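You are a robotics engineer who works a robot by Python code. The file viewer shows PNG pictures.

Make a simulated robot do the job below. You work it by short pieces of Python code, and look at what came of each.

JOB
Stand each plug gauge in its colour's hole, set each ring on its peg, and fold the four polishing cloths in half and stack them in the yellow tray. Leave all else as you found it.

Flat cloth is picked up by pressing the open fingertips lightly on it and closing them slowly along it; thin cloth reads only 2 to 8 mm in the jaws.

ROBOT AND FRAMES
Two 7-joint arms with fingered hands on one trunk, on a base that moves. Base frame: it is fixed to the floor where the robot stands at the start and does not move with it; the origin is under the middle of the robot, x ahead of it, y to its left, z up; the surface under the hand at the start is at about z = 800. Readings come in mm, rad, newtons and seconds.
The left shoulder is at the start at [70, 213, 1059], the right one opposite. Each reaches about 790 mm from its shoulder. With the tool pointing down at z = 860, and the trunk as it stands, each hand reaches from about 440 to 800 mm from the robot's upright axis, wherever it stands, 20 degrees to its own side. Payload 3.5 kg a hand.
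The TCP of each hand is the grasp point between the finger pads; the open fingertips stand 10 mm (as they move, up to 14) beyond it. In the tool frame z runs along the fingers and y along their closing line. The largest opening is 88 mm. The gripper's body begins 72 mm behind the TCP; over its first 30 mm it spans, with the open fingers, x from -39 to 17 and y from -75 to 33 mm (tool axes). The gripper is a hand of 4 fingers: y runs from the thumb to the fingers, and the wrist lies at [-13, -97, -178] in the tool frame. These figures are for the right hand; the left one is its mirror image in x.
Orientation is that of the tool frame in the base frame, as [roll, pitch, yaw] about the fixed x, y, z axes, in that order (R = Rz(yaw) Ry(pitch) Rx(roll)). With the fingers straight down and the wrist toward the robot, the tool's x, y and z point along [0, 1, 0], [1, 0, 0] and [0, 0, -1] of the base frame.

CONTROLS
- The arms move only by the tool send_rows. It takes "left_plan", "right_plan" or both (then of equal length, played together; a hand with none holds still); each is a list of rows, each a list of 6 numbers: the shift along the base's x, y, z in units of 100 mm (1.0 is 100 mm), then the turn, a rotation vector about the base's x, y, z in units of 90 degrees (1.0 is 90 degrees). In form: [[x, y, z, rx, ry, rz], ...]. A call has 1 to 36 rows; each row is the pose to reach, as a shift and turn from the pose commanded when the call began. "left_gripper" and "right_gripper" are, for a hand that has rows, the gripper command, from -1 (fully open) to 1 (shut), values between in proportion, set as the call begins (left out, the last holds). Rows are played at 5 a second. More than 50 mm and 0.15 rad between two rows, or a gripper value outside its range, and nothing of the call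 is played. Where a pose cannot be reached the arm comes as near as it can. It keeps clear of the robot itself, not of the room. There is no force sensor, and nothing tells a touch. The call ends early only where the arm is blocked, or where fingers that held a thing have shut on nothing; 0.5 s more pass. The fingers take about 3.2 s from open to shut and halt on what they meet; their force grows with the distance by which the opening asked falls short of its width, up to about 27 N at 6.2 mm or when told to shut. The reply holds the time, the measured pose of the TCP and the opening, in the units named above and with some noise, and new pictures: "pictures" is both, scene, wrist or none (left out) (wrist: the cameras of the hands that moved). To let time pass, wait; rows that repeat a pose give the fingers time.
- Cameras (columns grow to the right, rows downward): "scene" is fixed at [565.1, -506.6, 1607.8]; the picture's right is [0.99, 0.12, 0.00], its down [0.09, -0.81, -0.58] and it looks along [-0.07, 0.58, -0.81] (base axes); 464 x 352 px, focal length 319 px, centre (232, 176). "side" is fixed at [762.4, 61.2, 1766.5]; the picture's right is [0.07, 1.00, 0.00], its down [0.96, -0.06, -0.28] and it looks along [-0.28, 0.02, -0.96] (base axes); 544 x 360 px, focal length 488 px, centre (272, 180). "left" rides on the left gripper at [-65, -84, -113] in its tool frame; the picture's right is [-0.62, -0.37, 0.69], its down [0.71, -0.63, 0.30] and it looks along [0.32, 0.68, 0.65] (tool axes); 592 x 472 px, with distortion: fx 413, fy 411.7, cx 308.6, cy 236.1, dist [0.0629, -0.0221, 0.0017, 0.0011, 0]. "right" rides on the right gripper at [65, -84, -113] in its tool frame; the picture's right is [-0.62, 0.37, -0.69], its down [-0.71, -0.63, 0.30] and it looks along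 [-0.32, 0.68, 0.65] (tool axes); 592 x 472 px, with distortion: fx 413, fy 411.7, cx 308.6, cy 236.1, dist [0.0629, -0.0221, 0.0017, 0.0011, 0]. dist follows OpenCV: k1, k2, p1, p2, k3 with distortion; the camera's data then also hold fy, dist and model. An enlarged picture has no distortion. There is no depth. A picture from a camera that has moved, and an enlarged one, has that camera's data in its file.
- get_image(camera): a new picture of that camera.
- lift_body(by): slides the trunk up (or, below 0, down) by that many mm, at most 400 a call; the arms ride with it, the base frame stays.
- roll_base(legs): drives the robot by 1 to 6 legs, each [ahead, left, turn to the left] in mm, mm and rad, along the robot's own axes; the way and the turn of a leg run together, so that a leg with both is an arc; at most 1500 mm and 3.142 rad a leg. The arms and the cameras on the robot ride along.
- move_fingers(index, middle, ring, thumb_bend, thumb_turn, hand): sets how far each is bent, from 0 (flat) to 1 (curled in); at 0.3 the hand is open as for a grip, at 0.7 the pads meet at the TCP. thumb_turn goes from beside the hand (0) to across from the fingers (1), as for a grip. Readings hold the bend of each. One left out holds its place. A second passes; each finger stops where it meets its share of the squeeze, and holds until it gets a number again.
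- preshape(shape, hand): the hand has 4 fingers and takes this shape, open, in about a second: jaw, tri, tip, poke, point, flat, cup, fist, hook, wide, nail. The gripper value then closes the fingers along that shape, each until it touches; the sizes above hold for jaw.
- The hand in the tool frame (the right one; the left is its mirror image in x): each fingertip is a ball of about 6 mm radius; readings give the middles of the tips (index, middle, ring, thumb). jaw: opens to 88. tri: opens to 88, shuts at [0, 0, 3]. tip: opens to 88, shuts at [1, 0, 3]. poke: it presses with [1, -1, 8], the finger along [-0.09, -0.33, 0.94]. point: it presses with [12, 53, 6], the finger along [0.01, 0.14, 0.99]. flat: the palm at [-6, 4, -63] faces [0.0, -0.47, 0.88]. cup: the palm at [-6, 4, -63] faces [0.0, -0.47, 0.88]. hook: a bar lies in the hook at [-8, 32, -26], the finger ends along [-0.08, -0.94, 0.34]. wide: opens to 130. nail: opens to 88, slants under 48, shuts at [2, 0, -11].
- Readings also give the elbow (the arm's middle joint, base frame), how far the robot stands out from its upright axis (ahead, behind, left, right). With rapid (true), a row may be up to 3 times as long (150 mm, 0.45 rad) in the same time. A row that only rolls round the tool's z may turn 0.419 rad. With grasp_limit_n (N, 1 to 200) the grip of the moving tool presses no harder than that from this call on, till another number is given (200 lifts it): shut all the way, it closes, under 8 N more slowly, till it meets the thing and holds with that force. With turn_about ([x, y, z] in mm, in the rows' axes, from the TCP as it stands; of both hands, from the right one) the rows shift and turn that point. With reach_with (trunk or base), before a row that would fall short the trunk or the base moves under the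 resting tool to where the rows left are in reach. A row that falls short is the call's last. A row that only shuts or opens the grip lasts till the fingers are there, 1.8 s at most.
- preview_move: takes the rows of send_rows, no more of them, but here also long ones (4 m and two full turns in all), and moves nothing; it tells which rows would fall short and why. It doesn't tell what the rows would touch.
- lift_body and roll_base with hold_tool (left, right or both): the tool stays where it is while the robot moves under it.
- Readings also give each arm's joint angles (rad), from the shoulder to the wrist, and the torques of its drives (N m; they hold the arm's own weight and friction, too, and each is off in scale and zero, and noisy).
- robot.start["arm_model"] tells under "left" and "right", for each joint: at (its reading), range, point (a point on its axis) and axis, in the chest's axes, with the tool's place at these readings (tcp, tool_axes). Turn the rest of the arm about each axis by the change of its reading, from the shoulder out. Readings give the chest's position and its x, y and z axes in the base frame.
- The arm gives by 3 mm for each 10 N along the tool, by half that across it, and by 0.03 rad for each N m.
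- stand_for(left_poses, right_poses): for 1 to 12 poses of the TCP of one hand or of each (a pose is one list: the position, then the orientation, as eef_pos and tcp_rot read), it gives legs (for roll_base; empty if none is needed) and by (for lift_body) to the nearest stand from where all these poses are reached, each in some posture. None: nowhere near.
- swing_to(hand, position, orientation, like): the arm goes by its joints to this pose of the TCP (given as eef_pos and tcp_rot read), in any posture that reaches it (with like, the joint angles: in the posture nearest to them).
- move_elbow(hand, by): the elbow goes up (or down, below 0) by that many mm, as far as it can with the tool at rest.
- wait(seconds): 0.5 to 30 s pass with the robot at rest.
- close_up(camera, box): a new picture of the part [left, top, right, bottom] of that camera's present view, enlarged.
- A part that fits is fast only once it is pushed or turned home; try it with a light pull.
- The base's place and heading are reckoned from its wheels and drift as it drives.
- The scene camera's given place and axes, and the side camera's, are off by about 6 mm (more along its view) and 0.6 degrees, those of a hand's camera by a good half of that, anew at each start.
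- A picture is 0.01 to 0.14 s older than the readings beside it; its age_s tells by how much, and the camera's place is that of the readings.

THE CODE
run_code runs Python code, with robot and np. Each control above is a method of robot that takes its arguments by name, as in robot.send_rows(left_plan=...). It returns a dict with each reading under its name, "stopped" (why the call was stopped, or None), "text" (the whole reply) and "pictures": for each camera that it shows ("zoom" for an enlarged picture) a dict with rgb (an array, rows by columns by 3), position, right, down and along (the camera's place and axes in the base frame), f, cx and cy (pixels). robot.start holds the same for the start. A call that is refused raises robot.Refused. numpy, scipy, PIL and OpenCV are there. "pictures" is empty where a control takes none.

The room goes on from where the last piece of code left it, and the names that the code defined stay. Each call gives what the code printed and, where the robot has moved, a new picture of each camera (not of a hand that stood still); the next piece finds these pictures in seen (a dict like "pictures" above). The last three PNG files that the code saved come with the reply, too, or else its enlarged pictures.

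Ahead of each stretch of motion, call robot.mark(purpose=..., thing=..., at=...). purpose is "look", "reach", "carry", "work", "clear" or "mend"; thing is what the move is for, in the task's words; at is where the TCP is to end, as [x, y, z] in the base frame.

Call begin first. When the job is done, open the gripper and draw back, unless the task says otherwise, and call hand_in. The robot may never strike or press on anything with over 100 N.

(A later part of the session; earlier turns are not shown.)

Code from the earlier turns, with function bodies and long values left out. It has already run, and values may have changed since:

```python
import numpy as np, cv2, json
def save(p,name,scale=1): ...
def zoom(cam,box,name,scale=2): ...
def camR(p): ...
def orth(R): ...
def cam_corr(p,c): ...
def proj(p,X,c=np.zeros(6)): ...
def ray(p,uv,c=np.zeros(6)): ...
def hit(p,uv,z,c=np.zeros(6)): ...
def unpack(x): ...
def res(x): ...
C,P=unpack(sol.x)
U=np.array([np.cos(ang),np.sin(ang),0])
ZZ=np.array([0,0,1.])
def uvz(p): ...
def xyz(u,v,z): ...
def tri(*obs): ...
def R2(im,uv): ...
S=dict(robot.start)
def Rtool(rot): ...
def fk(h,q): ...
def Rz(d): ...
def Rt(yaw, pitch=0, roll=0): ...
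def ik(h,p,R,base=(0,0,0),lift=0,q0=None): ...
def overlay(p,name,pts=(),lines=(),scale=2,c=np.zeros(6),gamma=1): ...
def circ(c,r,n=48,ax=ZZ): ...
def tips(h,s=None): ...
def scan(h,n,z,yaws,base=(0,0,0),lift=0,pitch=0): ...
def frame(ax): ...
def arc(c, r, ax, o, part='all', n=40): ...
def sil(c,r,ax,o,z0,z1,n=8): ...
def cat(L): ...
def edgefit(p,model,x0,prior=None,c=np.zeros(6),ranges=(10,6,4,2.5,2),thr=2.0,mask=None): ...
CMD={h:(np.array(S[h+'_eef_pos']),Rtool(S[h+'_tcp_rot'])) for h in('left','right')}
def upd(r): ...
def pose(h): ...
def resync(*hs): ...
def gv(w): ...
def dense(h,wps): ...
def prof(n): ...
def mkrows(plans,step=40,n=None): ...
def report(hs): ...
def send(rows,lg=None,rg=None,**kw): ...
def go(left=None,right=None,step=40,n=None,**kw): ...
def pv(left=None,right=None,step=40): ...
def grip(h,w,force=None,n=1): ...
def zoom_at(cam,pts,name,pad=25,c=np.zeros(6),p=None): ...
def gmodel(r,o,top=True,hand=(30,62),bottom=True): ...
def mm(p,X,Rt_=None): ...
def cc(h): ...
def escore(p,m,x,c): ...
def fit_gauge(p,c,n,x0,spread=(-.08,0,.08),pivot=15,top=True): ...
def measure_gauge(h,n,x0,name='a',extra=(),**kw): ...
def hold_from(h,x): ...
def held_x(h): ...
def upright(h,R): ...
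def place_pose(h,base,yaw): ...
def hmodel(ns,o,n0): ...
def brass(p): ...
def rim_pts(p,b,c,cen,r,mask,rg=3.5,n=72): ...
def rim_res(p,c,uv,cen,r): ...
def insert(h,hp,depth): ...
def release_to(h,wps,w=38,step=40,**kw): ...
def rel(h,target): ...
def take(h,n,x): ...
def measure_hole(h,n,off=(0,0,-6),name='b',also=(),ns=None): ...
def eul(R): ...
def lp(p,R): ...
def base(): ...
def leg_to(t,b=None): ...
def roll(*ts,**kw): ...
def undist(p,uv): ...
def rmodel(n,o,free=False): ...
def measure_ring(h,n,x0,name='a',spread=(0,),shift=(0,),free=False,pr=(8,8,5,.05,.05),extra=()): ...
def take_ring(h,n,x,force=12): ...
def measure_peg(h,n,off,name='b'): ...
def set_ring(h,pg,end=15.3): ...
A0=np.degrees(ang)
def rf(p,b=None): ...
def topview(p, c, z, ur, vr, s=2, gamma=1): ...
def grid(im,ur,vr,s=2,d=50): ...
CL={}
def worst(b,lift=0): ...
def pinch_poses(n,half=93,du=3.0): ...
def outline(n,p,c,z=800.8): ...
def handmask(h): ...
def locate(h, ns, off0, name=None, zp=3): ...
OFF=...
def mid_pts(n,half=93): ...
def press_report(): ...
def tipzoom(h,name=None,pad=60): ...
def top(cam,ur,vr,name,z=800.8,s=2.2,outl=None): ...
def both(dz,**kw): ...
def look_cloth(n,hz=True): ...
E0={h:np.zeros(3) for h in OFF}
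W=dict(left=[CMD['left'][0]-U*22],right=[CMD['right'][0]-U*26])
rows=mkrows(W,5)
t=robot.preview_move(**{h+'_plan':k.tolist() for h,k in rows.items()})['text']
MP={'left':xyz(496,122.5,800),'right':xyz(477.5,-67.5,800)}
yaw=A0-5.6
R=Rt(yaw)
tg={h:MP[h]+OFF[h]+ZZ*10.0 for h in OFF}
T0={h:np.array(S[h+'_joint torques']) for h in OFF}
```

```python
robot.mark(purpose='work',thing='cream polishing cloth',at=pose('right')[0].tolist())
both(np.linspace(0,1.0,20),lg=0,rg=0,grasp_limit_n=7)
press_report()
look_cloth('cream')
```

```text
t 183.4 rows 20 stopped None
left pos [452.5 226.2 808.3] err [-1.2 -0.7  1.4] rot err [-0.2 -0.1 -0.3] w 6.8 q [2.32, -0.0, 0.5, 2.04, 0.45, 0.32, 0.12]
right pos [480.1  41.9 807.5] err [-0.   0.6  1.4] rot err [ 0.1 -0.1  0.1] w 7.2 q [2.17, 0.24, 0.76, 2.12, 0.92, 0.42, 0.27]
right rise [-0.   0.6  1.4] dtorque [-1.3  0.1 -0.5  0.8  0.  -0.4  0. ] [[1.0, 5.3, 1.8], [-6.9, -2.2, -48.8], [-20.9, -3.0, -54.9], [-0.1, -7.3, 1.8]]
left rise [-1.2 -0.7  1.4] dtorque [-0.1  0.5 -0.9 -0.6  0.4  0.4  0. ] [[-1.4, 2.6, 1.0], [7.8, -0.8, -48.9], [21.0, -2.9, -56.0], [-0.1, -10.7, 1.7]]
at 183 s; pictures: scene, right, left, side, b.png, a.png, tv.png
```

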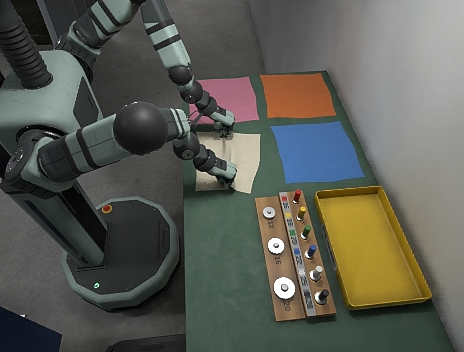

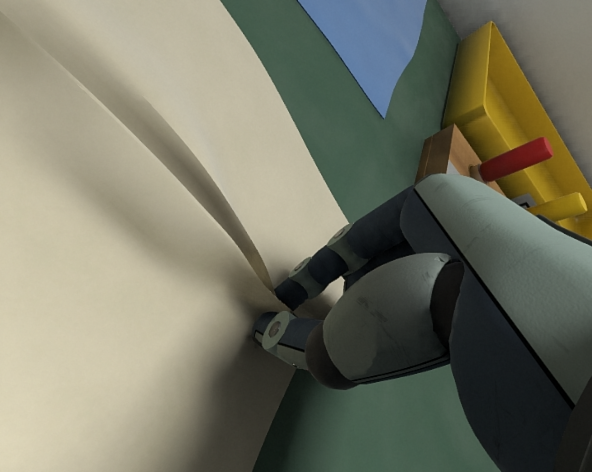

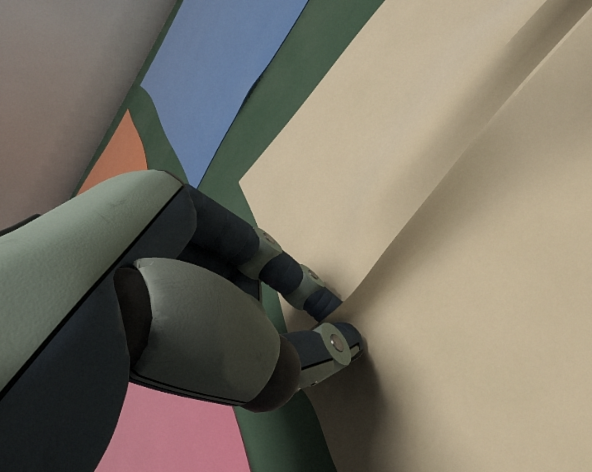

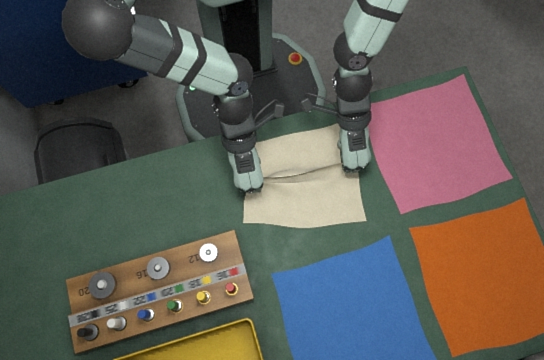

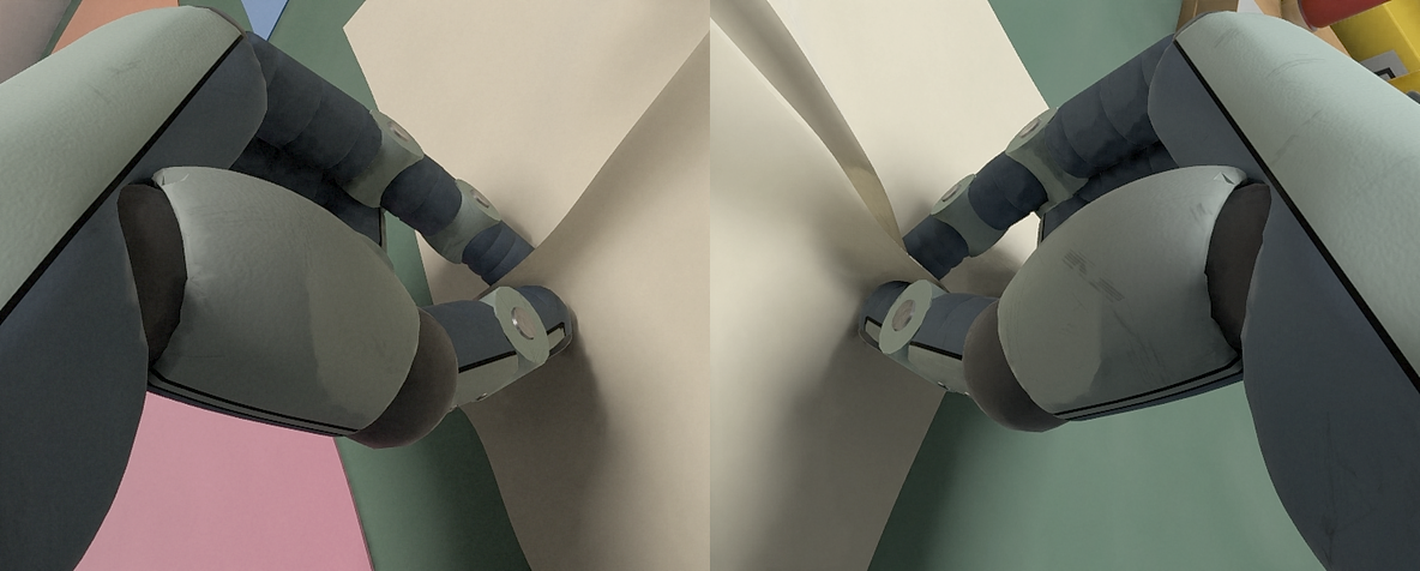

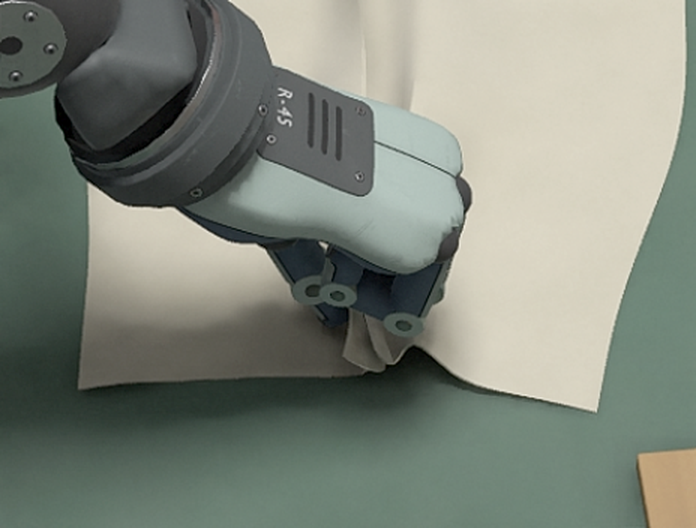

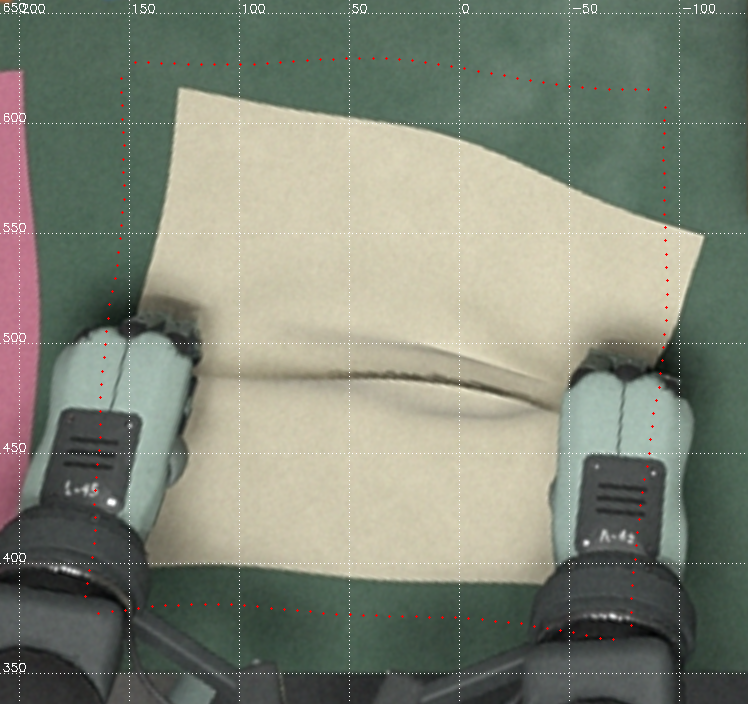

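```python
robot.mark(purpose='mend',thing='cream polishing cloth',at=(xyz(491,122,810.6)+OFF['left']).tolist())
Rm=Rt(yaw,-2.5)
go(left=[CMD['left'][0]+ZZ*5],n=2)
t=xyz(490,122,800+11.3)+OFF['left']
go(left=[(t+ZZ*5.5,Rm)],n=7,lg=62)
go(left=[(t,Rm)],n=3)
press_report()
look_cloth('cream')
p=zoom_at('scene',[*tips('left')],'a',24,c=C['scene']);save((p['rgb']/255.)**0.7*255,'a.png',1.5)
```

```text
t 184.3 rows 2 stopped None
left pos [453.5 227.1 812.2] err [-0.2  0.2  0.3] rot err [-0.1 -0.2 -0.2] w 6.2 q [2.33, 0.0, 0.5, 2.05, 0.45, 0.32, 0.12]
t 185.9 rows 7 stopped None
left pos [447.8 225.5 813.4] err [-0.2  0.5  0.7] rot err [ 0.  -0.2 -0.2] w 65.3 q [2.34, 0.0, 0.51, 2.04, 0.45, 0.26, 0.12]
t 187.0 rows 3 stopped None
left pos [447.8 225.5 809. ] err [-0.2  0.5  1.8] rot err [-0.1 -0.4 -0.2] w 62.7 q [2.33, 0.0, 0.5, 2.04, 0.45, 0.27, 0.12]
right rise [0.5 0.8 2. ] dtorque [-1.3  0.  -0.3  1.  -0.  -0.6 -0. ] [[1.0, 5.3, 1.8], [-6.9, -2.2, -48.8], [-20.9, -3.0, -54.9], [-0.1, -7.3, 1.8]]
left rise [-0.2  0.5  1.8] dtorque [-0.5 -0.1 -0.4 -0.2  0.   0.  -0. ] [[0.4, 36.8, 3.1], [7.6, -2.7, -39.4], [21.5, -6.2, -45.2], [-0.1, -38.1, 2.6]]
at 187 s; pictures: scene, left, side, b.png, tv.png, a.png
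```

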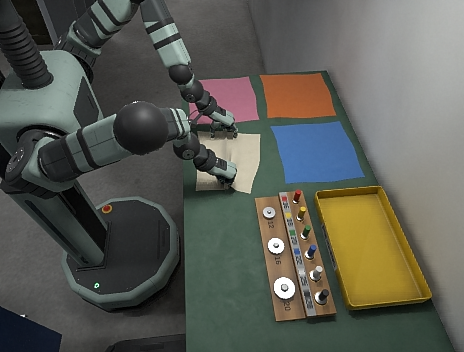

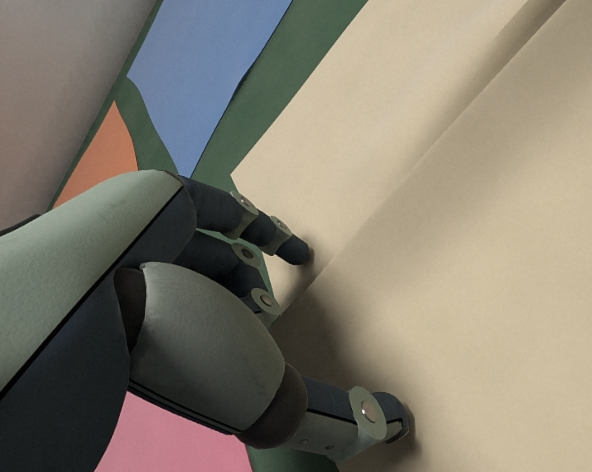

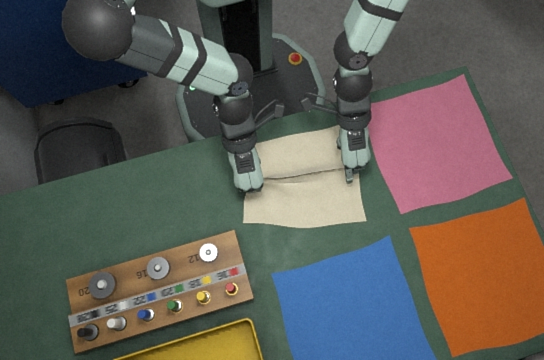

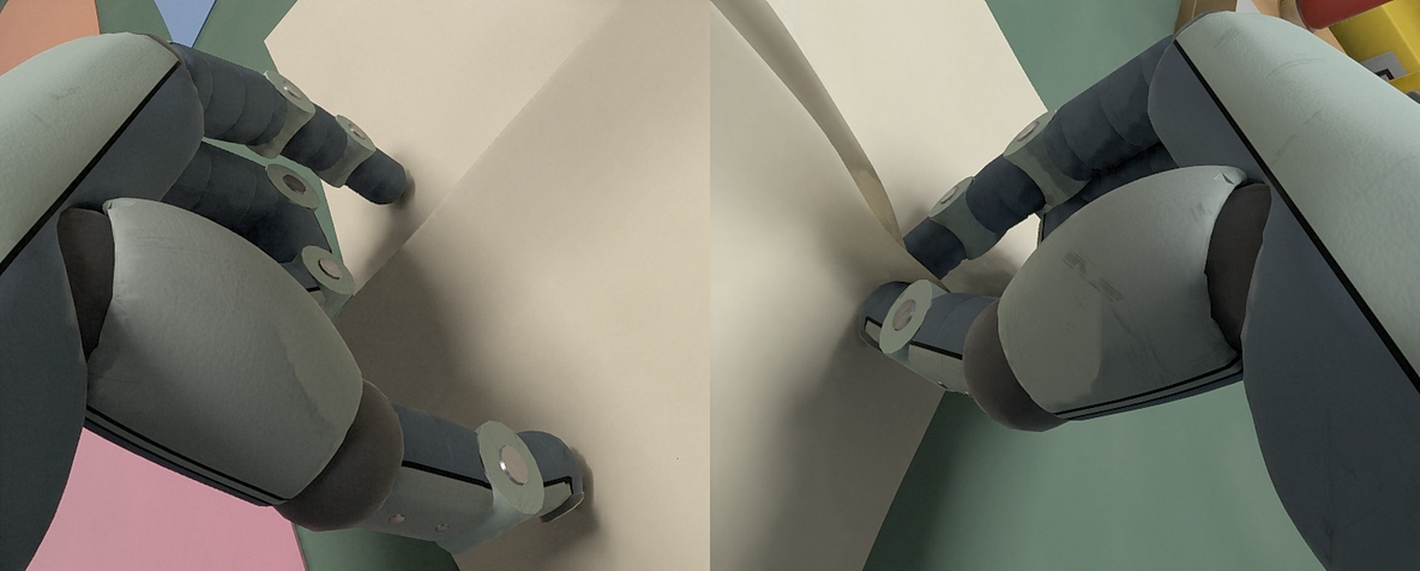

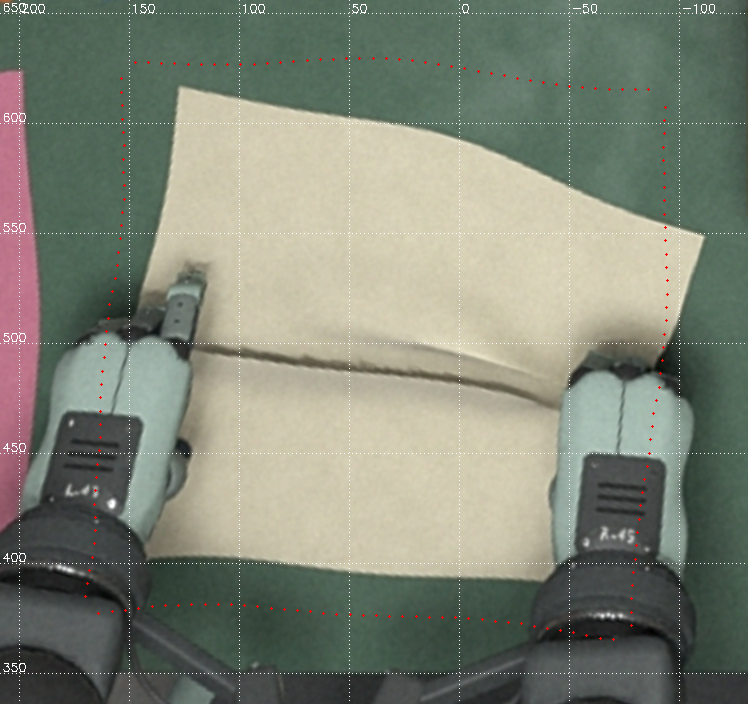

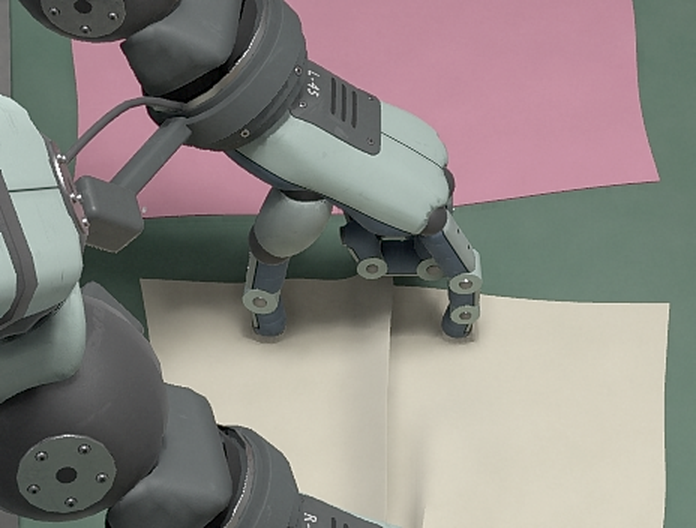

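```python
r=np.array([[0,0,z/100,0,0,0] for z in np.r_[np.linspace(0,-0.6,12),[-0.6]*4]])
send({'left':r},lg=0,grasp_limit_n=7)
press_report()
look_cloth('cream')
p=zoom_at('scene',[*tips('left')],'a',24,c=C['scene']);save((p['rgb']/255.)**0.7*255,'a.png',1.5)
```

```text
t 194.3 rows 16 stopped None
left pos [449.  225.7 808.4] err [1.  0.7 1.8] rot err [ 0.1 -0.4 -0.2] w 11.4 q [2.33, 0.0, 0.5, 2.04, 0.45, 0.27, 0.12]
right rise [0.6 0.8 2. ] dtorque [-1.4  0.  -0.3  1.2 -0.1 -0.6  0. ] [[1.0, 5.3, 1.8], [-6.9, -2.2, -48.8], [-20.9, -3.0, -54.9], [-0.1, -7.3, 1.8]]
left rise [1.  0.7 1.8] dtorque [-0.8  0.1  0.1  0.9 -0.2 -0.4  0. ] [[-1.1, 17.9, 1.9], [8.0, -1.3, -48.6], [20.6, -4.7, -54.8], [-2.4, 9.1, -0.7]]
at 194 s; pictures: scene, left, side, b.png, tv.png, a.png
```

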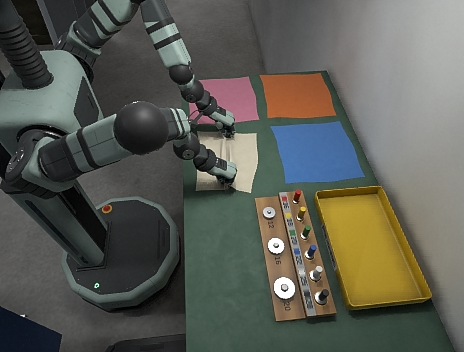

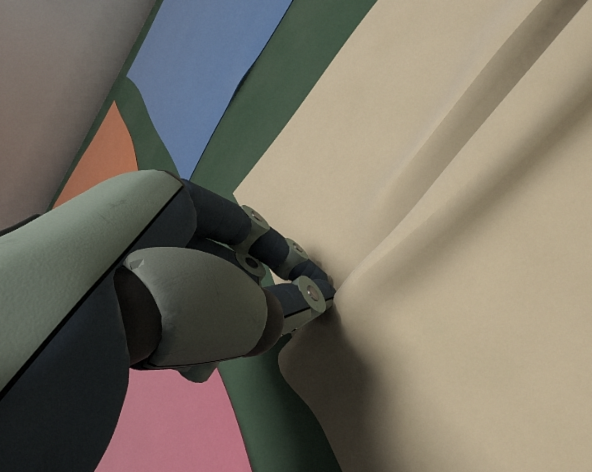

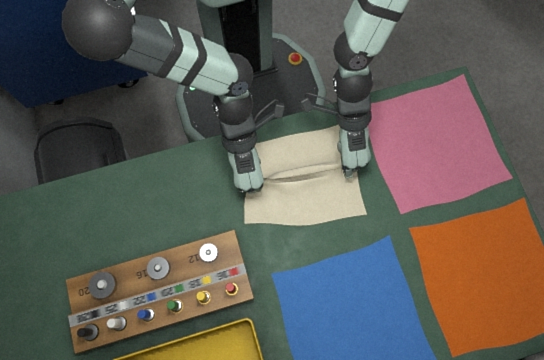

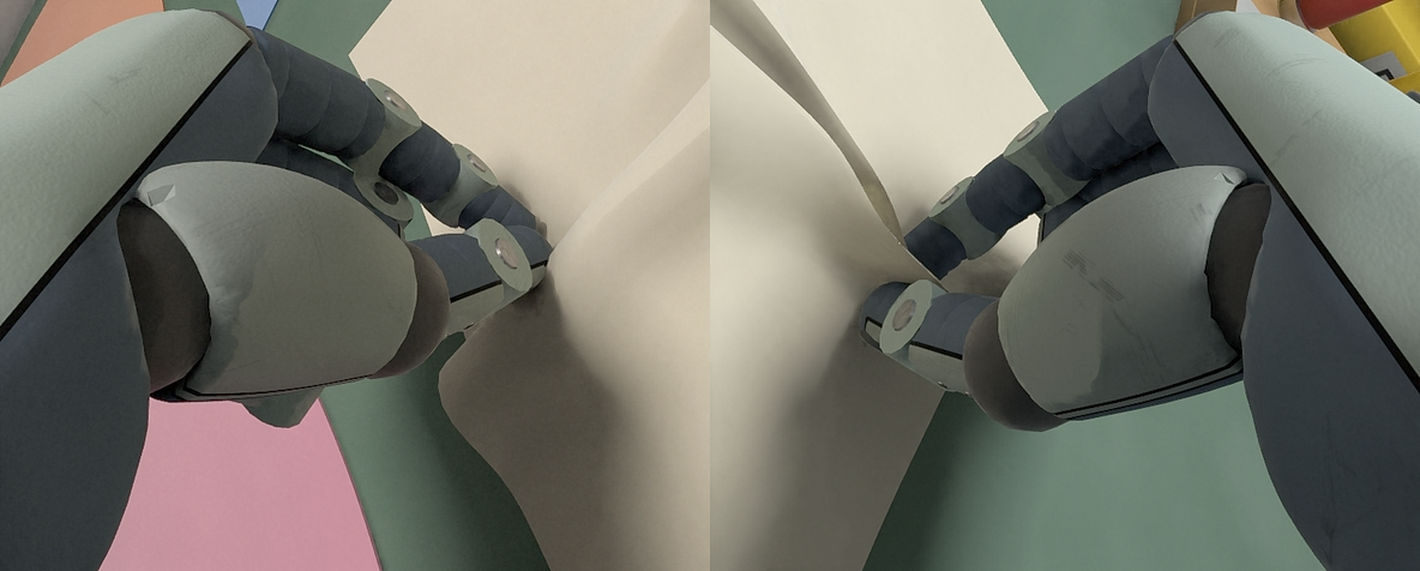

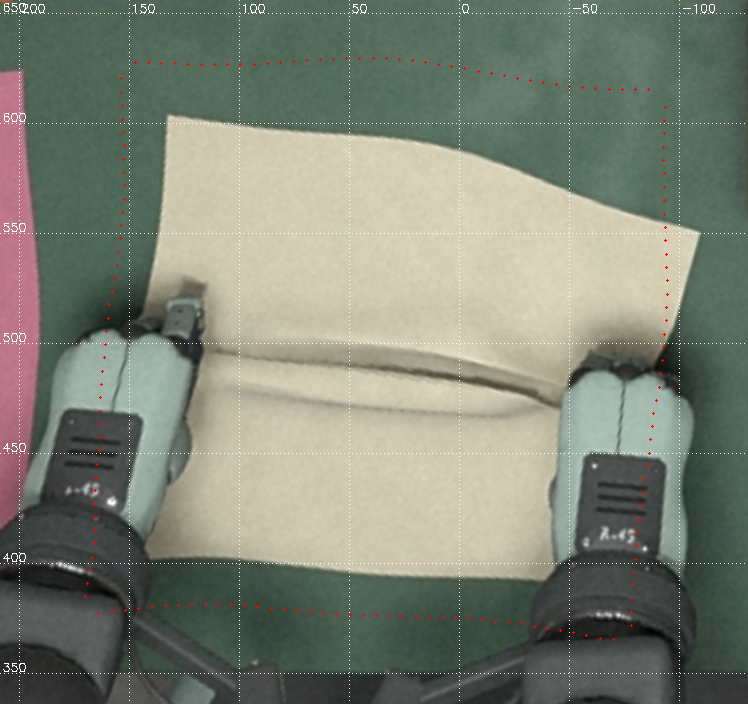

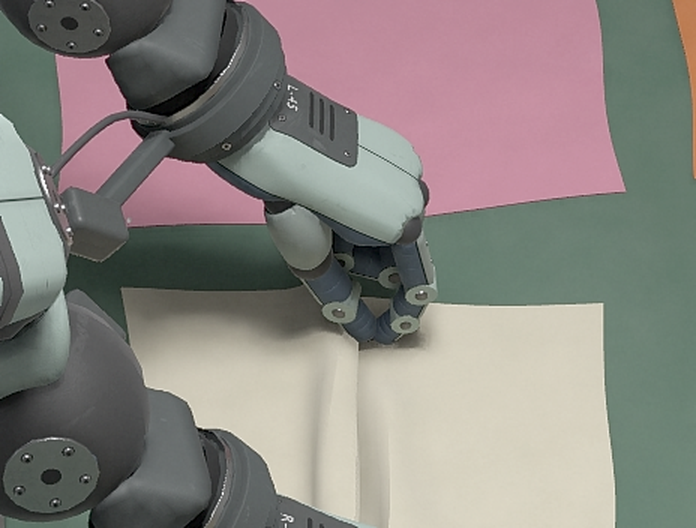

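```python
print(list(CL.keys()))
look_cloth('cream')
```

```text
['cream', 'blue', 'pink', 'orange']
at 194 s; pictures: b.png, a.png, tv.png
```

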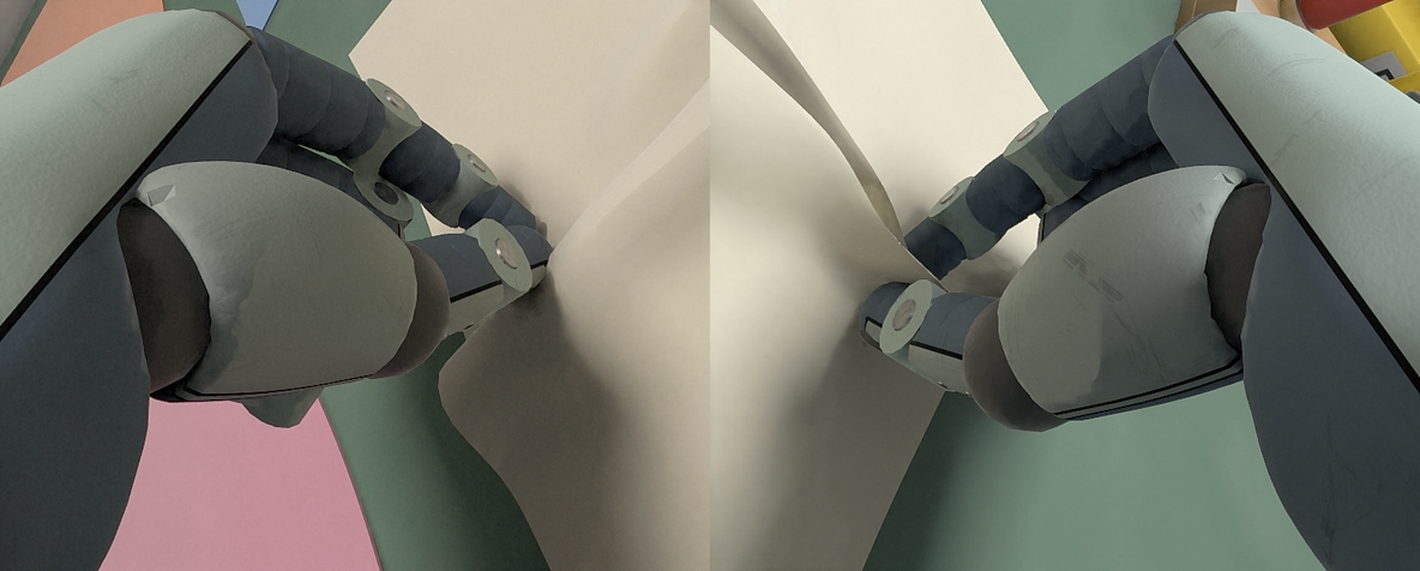

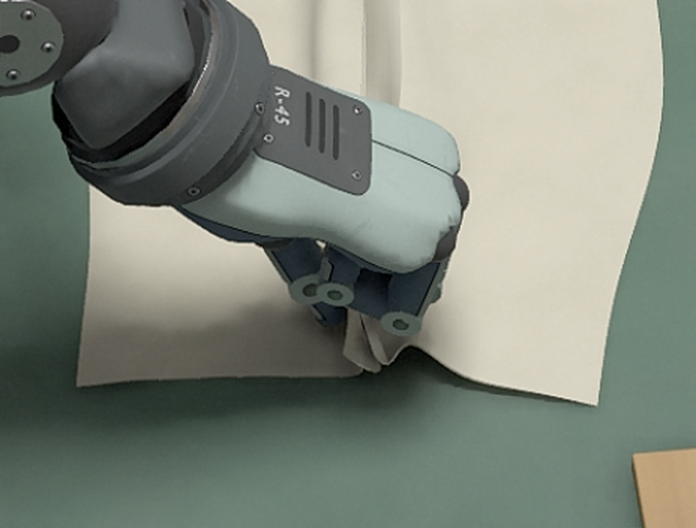

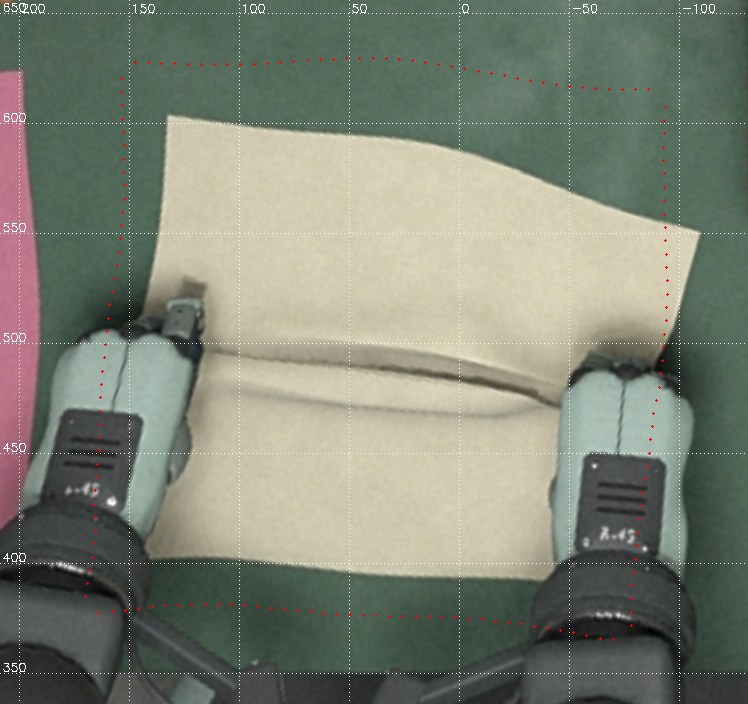

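```python
np.set_printoptions(precision=2,suppress=True)
robot.mark(purpose='mend',thing='cream polishing cloth',at=list(xyz(500,112,822)))
pl=xyz(501,113,800)+OFF['left']+[0,0,30]
print(uvz(CMD['left'][0]-OFF['left']),pl)
r=go(left=[CMD['left'][0]+[0,0,14],(pl,Rt(yaw,-1.0))],right=[CMD['right'][0]+[0,0,2.0]],n=6,lg=52)
print(S['left_fingertips'],S['left_bend'],S['right_fingertips'])
print([uvz(t-OFF['left']) for t in tips('left')])
look_cloth('cream')
```

```text
[490.  122.  810.7] [460.73 218.72 825.87]
t 196.0 rows 6 stopped None
left pos [460.5 219.3 826.7] err [-0.23  0.58  0.83] rot err [-0.02  0.12 -0.16] w 49.7 q [2.37, -0.01, 0.52, 2.01, 0.46, 0.23, 0.12]
right pos [480.6  42.  808.8] err [0.48 0.72 0.65] rot err [0.11 0.05 0.12] w 5.7 q [2.18, 0.24, 0.77, 2.12, 0.92, 0.41, 0.27]
[[0.0, 31.9, 3.1], [7.6, -4.0, -39.8], [20.7, -5.8, -46.0], [-0.5, -31.4, 2.5]] [0.46, 0.93, 0.95, 0.48, 1.0] [[1.0, 5.3, 1.8], [-6.9, -2.2, -48.8], [-20.9, -3.0, -54.9], [-0.1, -7.3, 1.8]]
[array([532.57, 110.42, 827.11]), array([498.46, 121.5 , 870.7 ]), array([498.11, 134.7 , 876.94]), array([469.57, 116.27, 828.95])]
at 196 s; pictures: scene, left, side, b.png, a.png, tv.png
```

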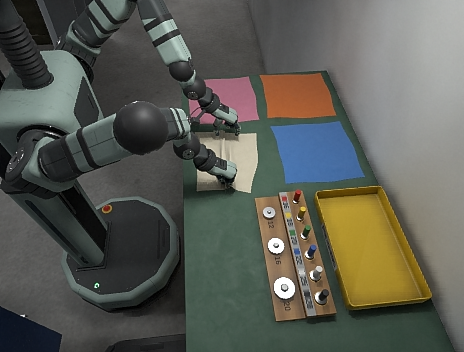

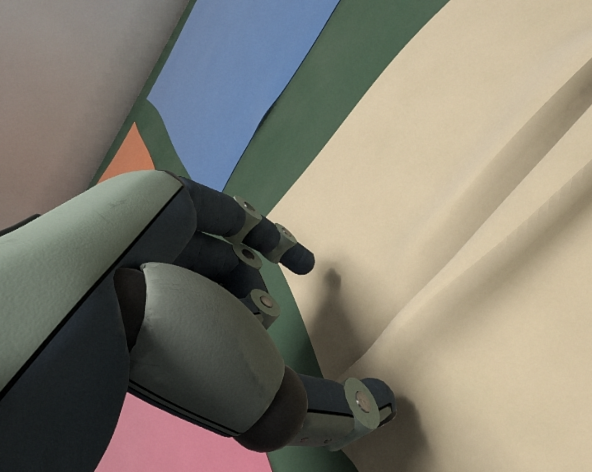

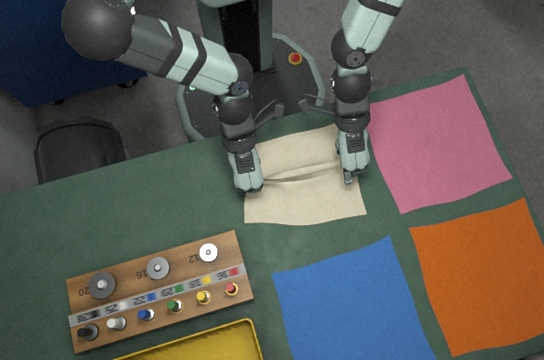

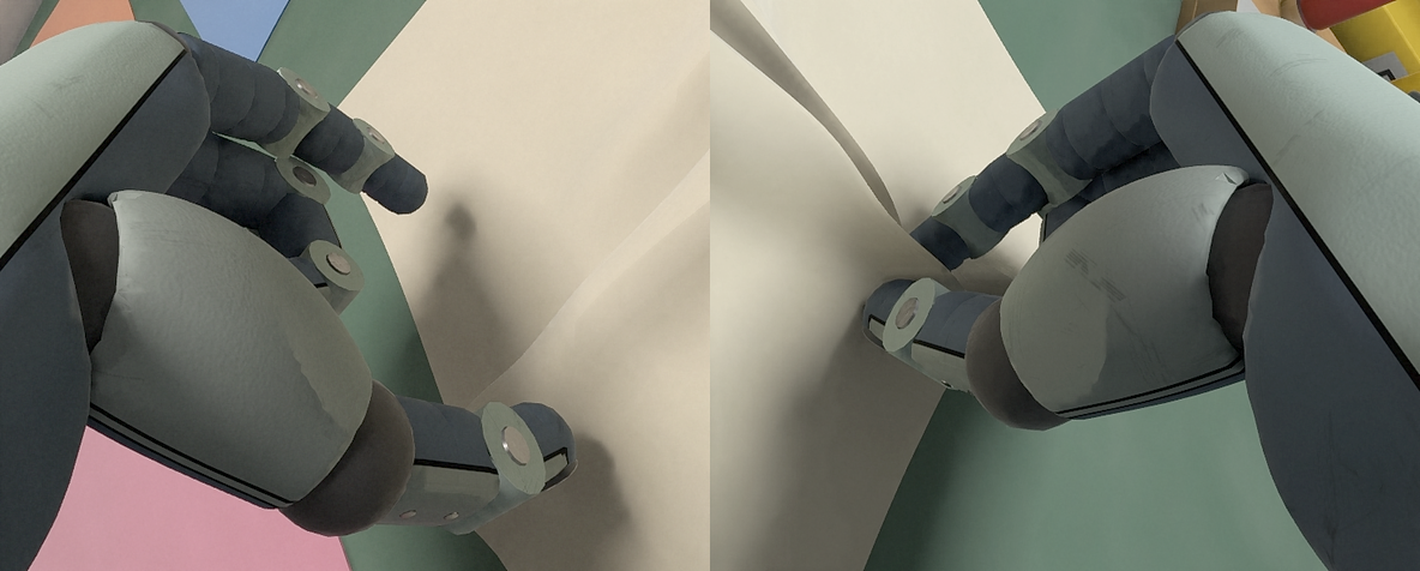

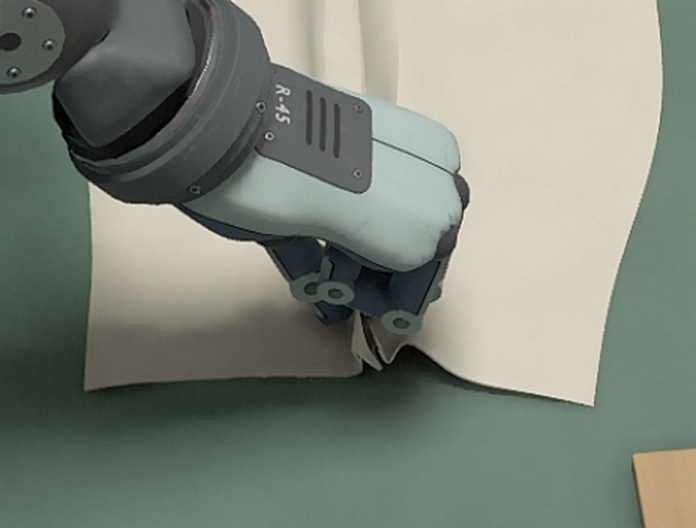

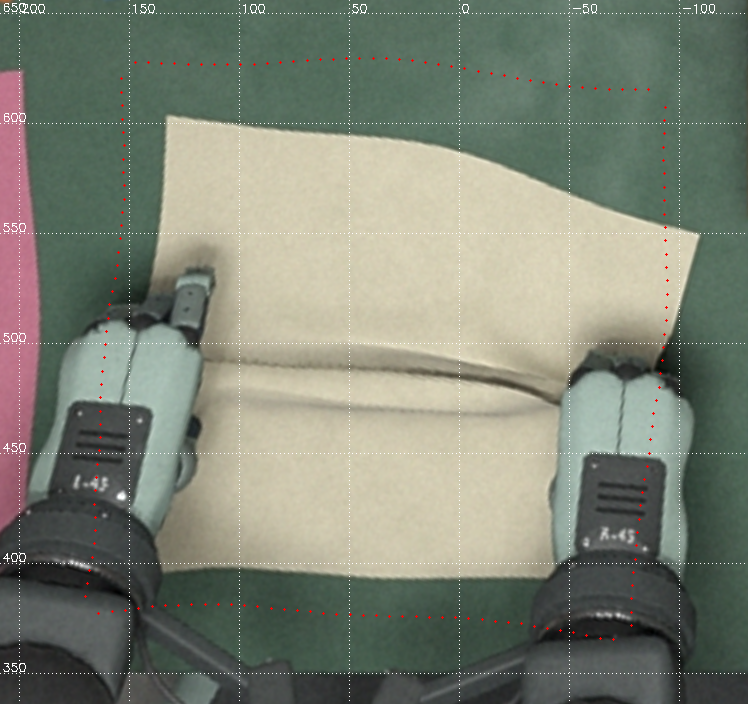

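```python
for h in OFF: E0[h]=np.zeros(3); T0[h]=np.array(S[h+'_joint torques'])
pl=xyz(497,113,800)+OFF['left']+[0,0,11.8]
robot.mark(purpose='mend',thing='cream polishing cloth',at=list(pl))
r=go(left=[(pl,Rt(yaw,-0.8))],n=4)
press_report()
look_cloth('cream')
```

```text
t 197.1 rows 4 stopped None
left pos [456.8 218.1 808.2] err [-0.03  0.27  0.53] rot err [-0.09 -0.21 -0.16] w 49.5 q [2.32, -0.03, 0.51, 2.02, 0.46, 0.29, 0.14]
right rise [0.58 0.72 0.75] dtorque [ 0.14  0.    0.04 -0.09  0.    0.02  0.01] [[1.0, 5.3, 1.8], [-6.9, -2.2, -48.8], [-20.9, -3.0, -54.9], [-0.1, -7.3, 1.8]]
left rise [-0.03  0.27  0.53] dtorque [ 0.23 -0.09 -0.02  0.97  0.05 -0.23  0.03] [[-0.2, 31.2, 3.4], [7.6, -4.0, -39.8], [20.7, -5.8, -46.0], [0.2, -32.8, 2.0]]
at 197 s; pictures: scene, left, side, b.png, a.png, tv.png
```

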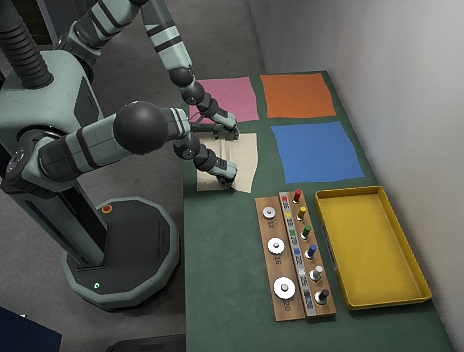

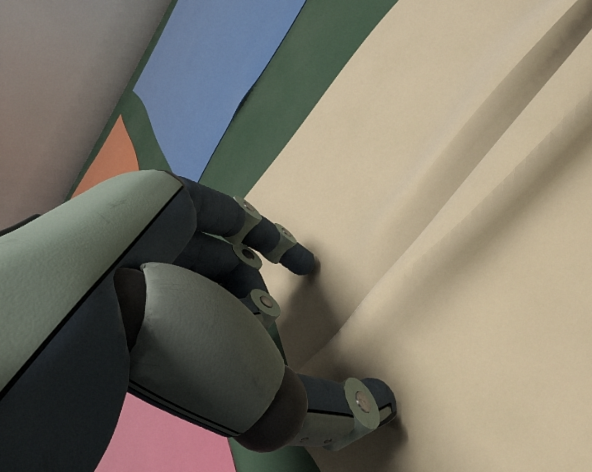

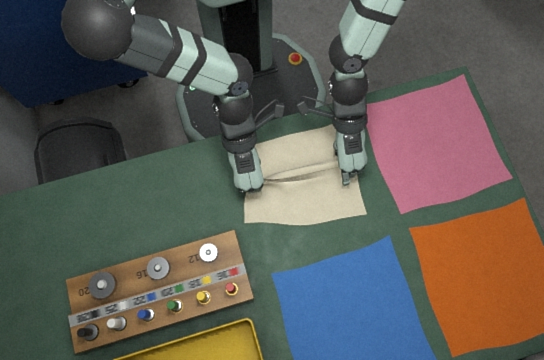

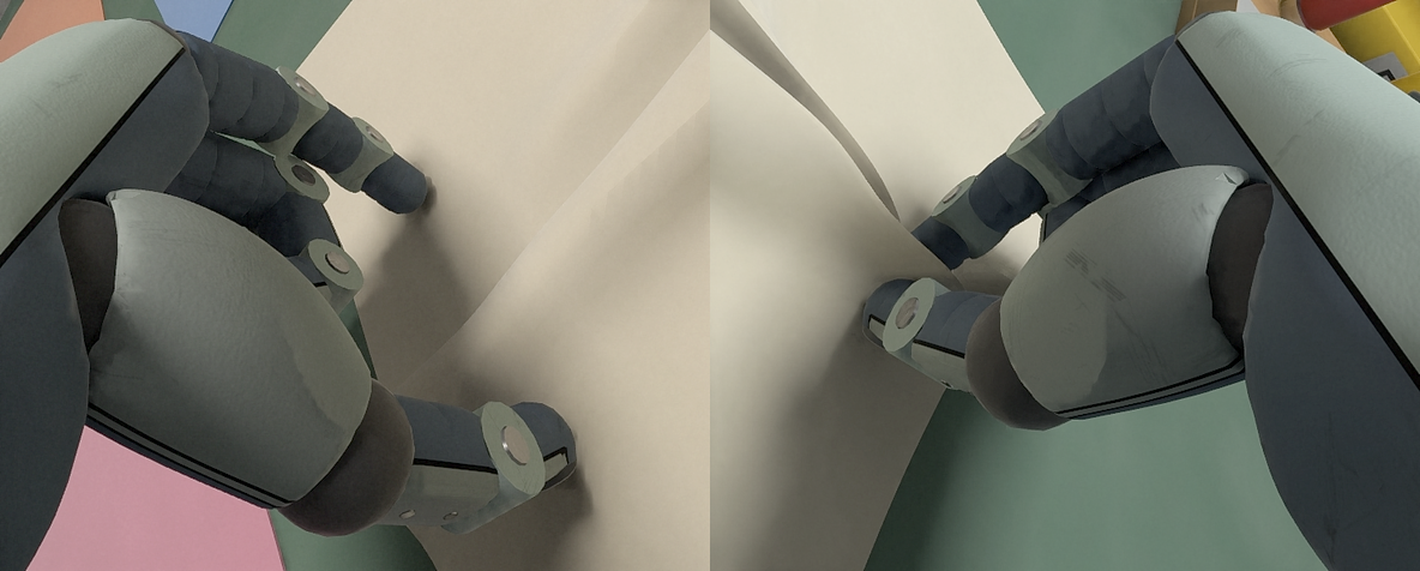

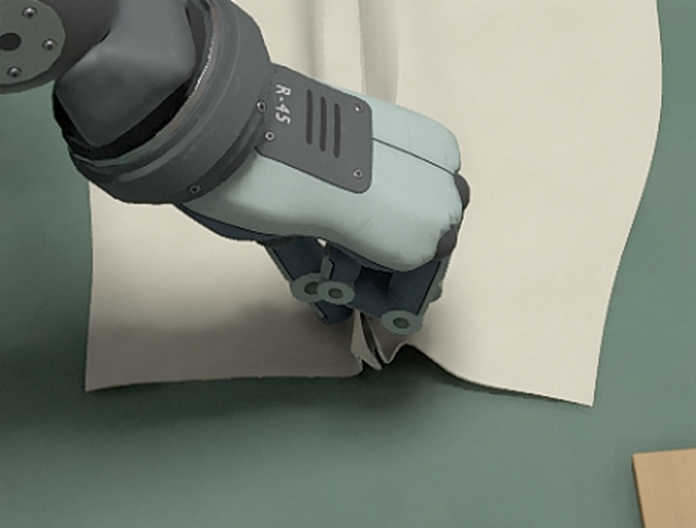

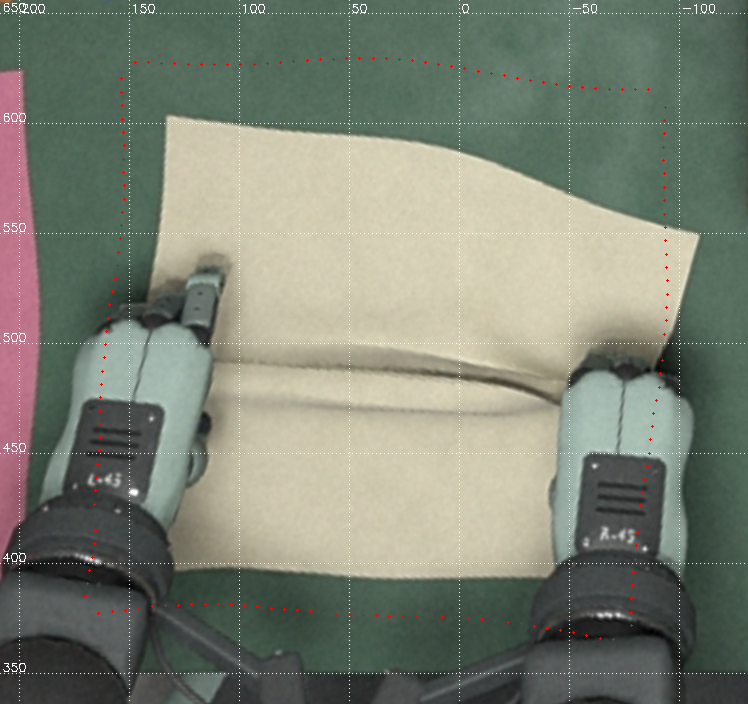

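```python
rows=np.array([[0,0,z/100,0,0,0] for z in np.linspace(0,0.5,12)])
r=send({'left':rows},lg=0,grasp_limit_n=7)
press_report()
look_cloth('cream')
```

```text
t 202.4 rows 12 stopped None
left pos [455.9 217.5 810. ] err [-0.93 -0.33  1.83] rot err [-0.11 -0.04 -0.28] w 0.0 q [2.32, -0.03, 0.52, 2.02, 0.46, 0.28, 0.14]
right rise [0.08 0.42 0.55] dtorque [ 0.29  0.07  0.01 -0.05  0.    0.01  0.01] [[1.0, 5.3, 1.8], [-6.9, -2.2, -48.8], [-20.9, -3.0, -54.9], [-0.1, -7.3, 1.8]]
left rise [-0.93 -0.33  1.83] dtorque [-1.28  0.17 -0.83  0.62  0.17 -0.28 -0.05] [[-0.6, 6.6, 4.3], [8.0, -1.9, -49.4], [21.0, -3.0, -54.7], [0.6, -5.4, 3.9]]
at 202 s; pictures: scene, left, side, b.png, a.png, tv.png
```

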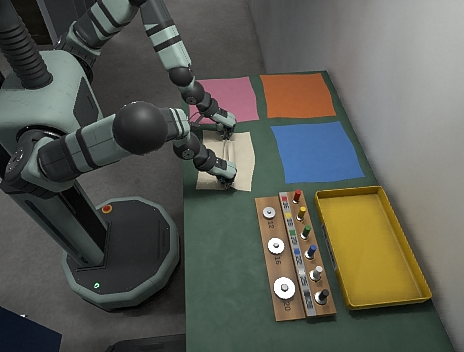

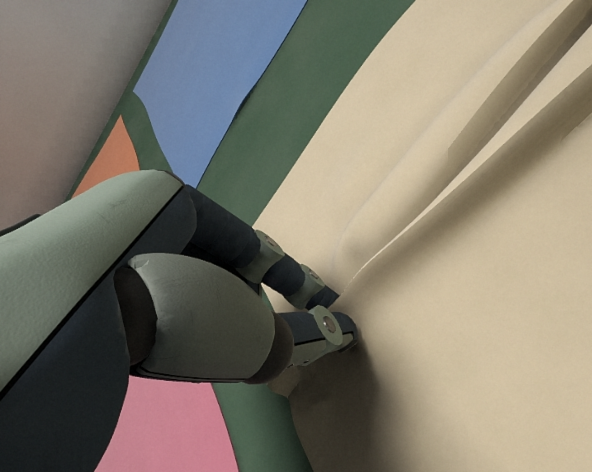

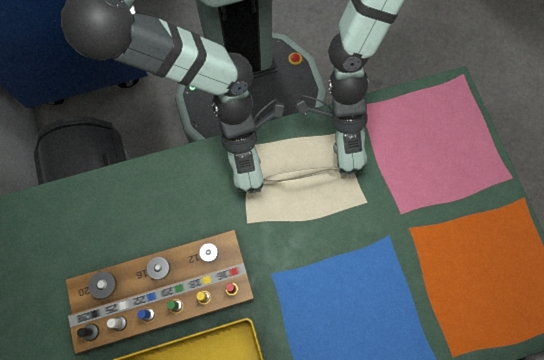

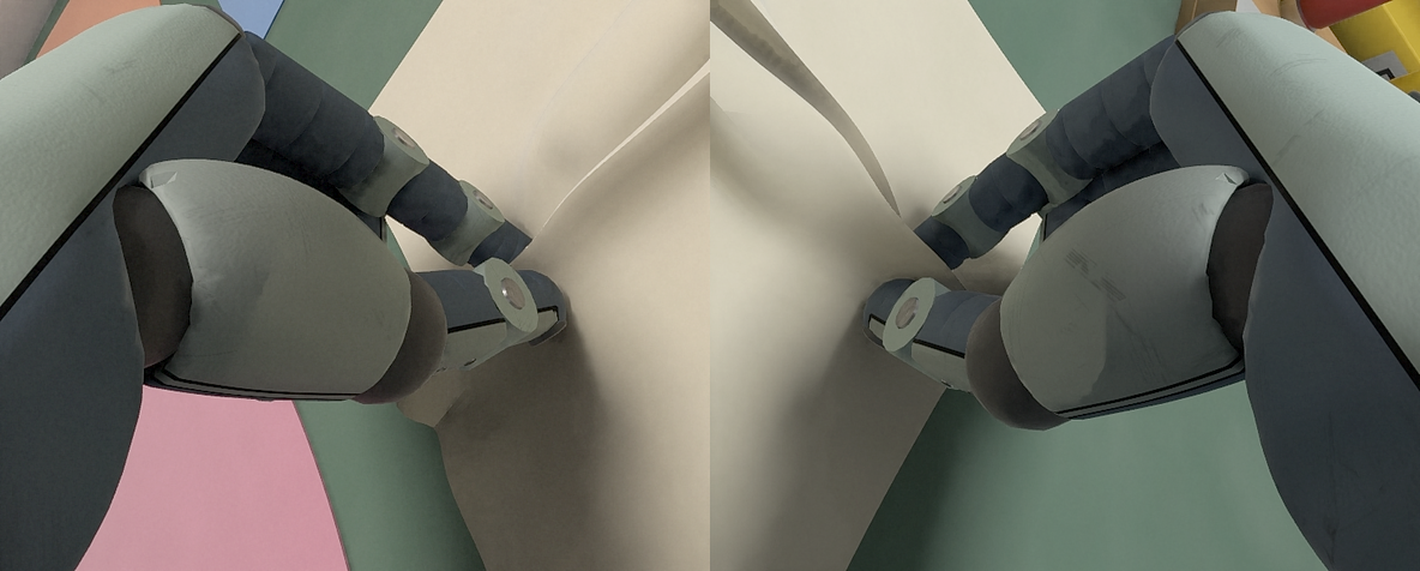

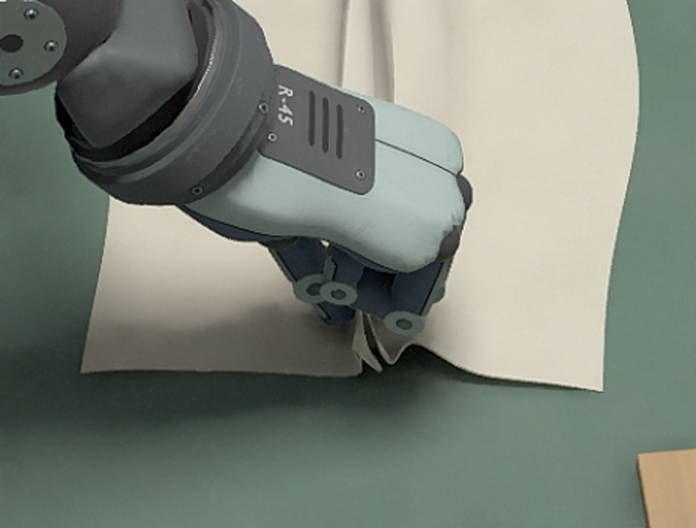

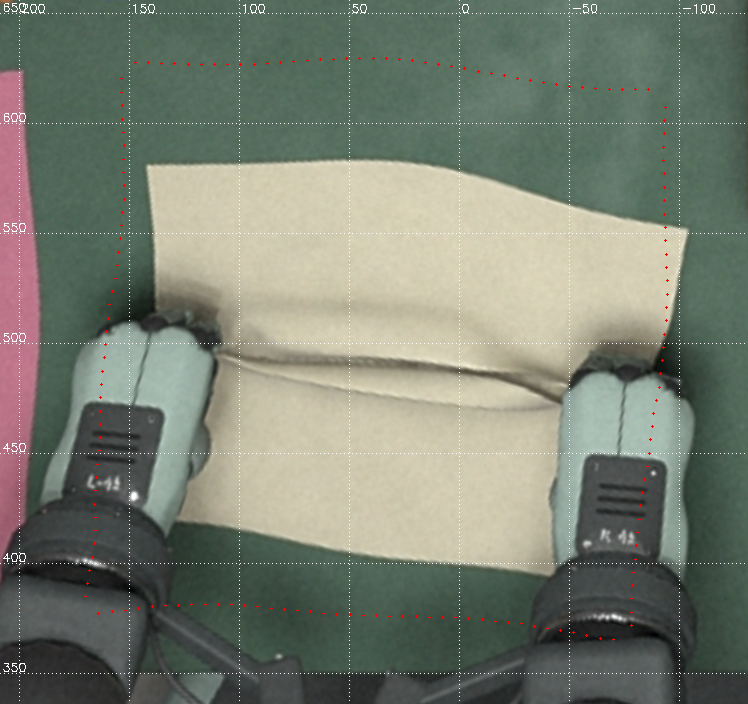

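```python
robot.mark(purpose='carry',thing='cream polishing cloth',at=list(CMD['right'][0]+[0,0,70]))
r=both([4,10,18,28,40,53,64,70])
print(S['left_fingertips'],S['right_fingertips'])
look_cloth('cream')
```

```text
t 204.5 rows 8 stopped None
left pos [456.8 218.1 878.1] err [-0.03  0.27 -0.07] rot err [ 0.13 -0.12 -0.16] w 0.0 q [2.51, 0.02, 0.56, 2.05, 0.48, 0.11, 0.13]
right pos [480.1  41.6 878.9] err [-0.02  0.32  0.75] rot err [0.11 0.05 0.12] w 5.9 q [2.36, 0.31, 0.85, 2.15, 0.98, 0.22, 0.25]
[[-0.6, 6.6, 4.3], [8.0, -1.9, -49.4], [21.0, -3.0, -54.7], [0.6, -5.4, 3.9]] [[1.0, 5.3, 1.8], [-6.9, -2.2, -48.8], [-20.9, -3.0, -54.9], [-0.1, -7.3, 1.8]]
at 206 s; pictures: scene, right, left, side, b.png, a.png, tv.png
```

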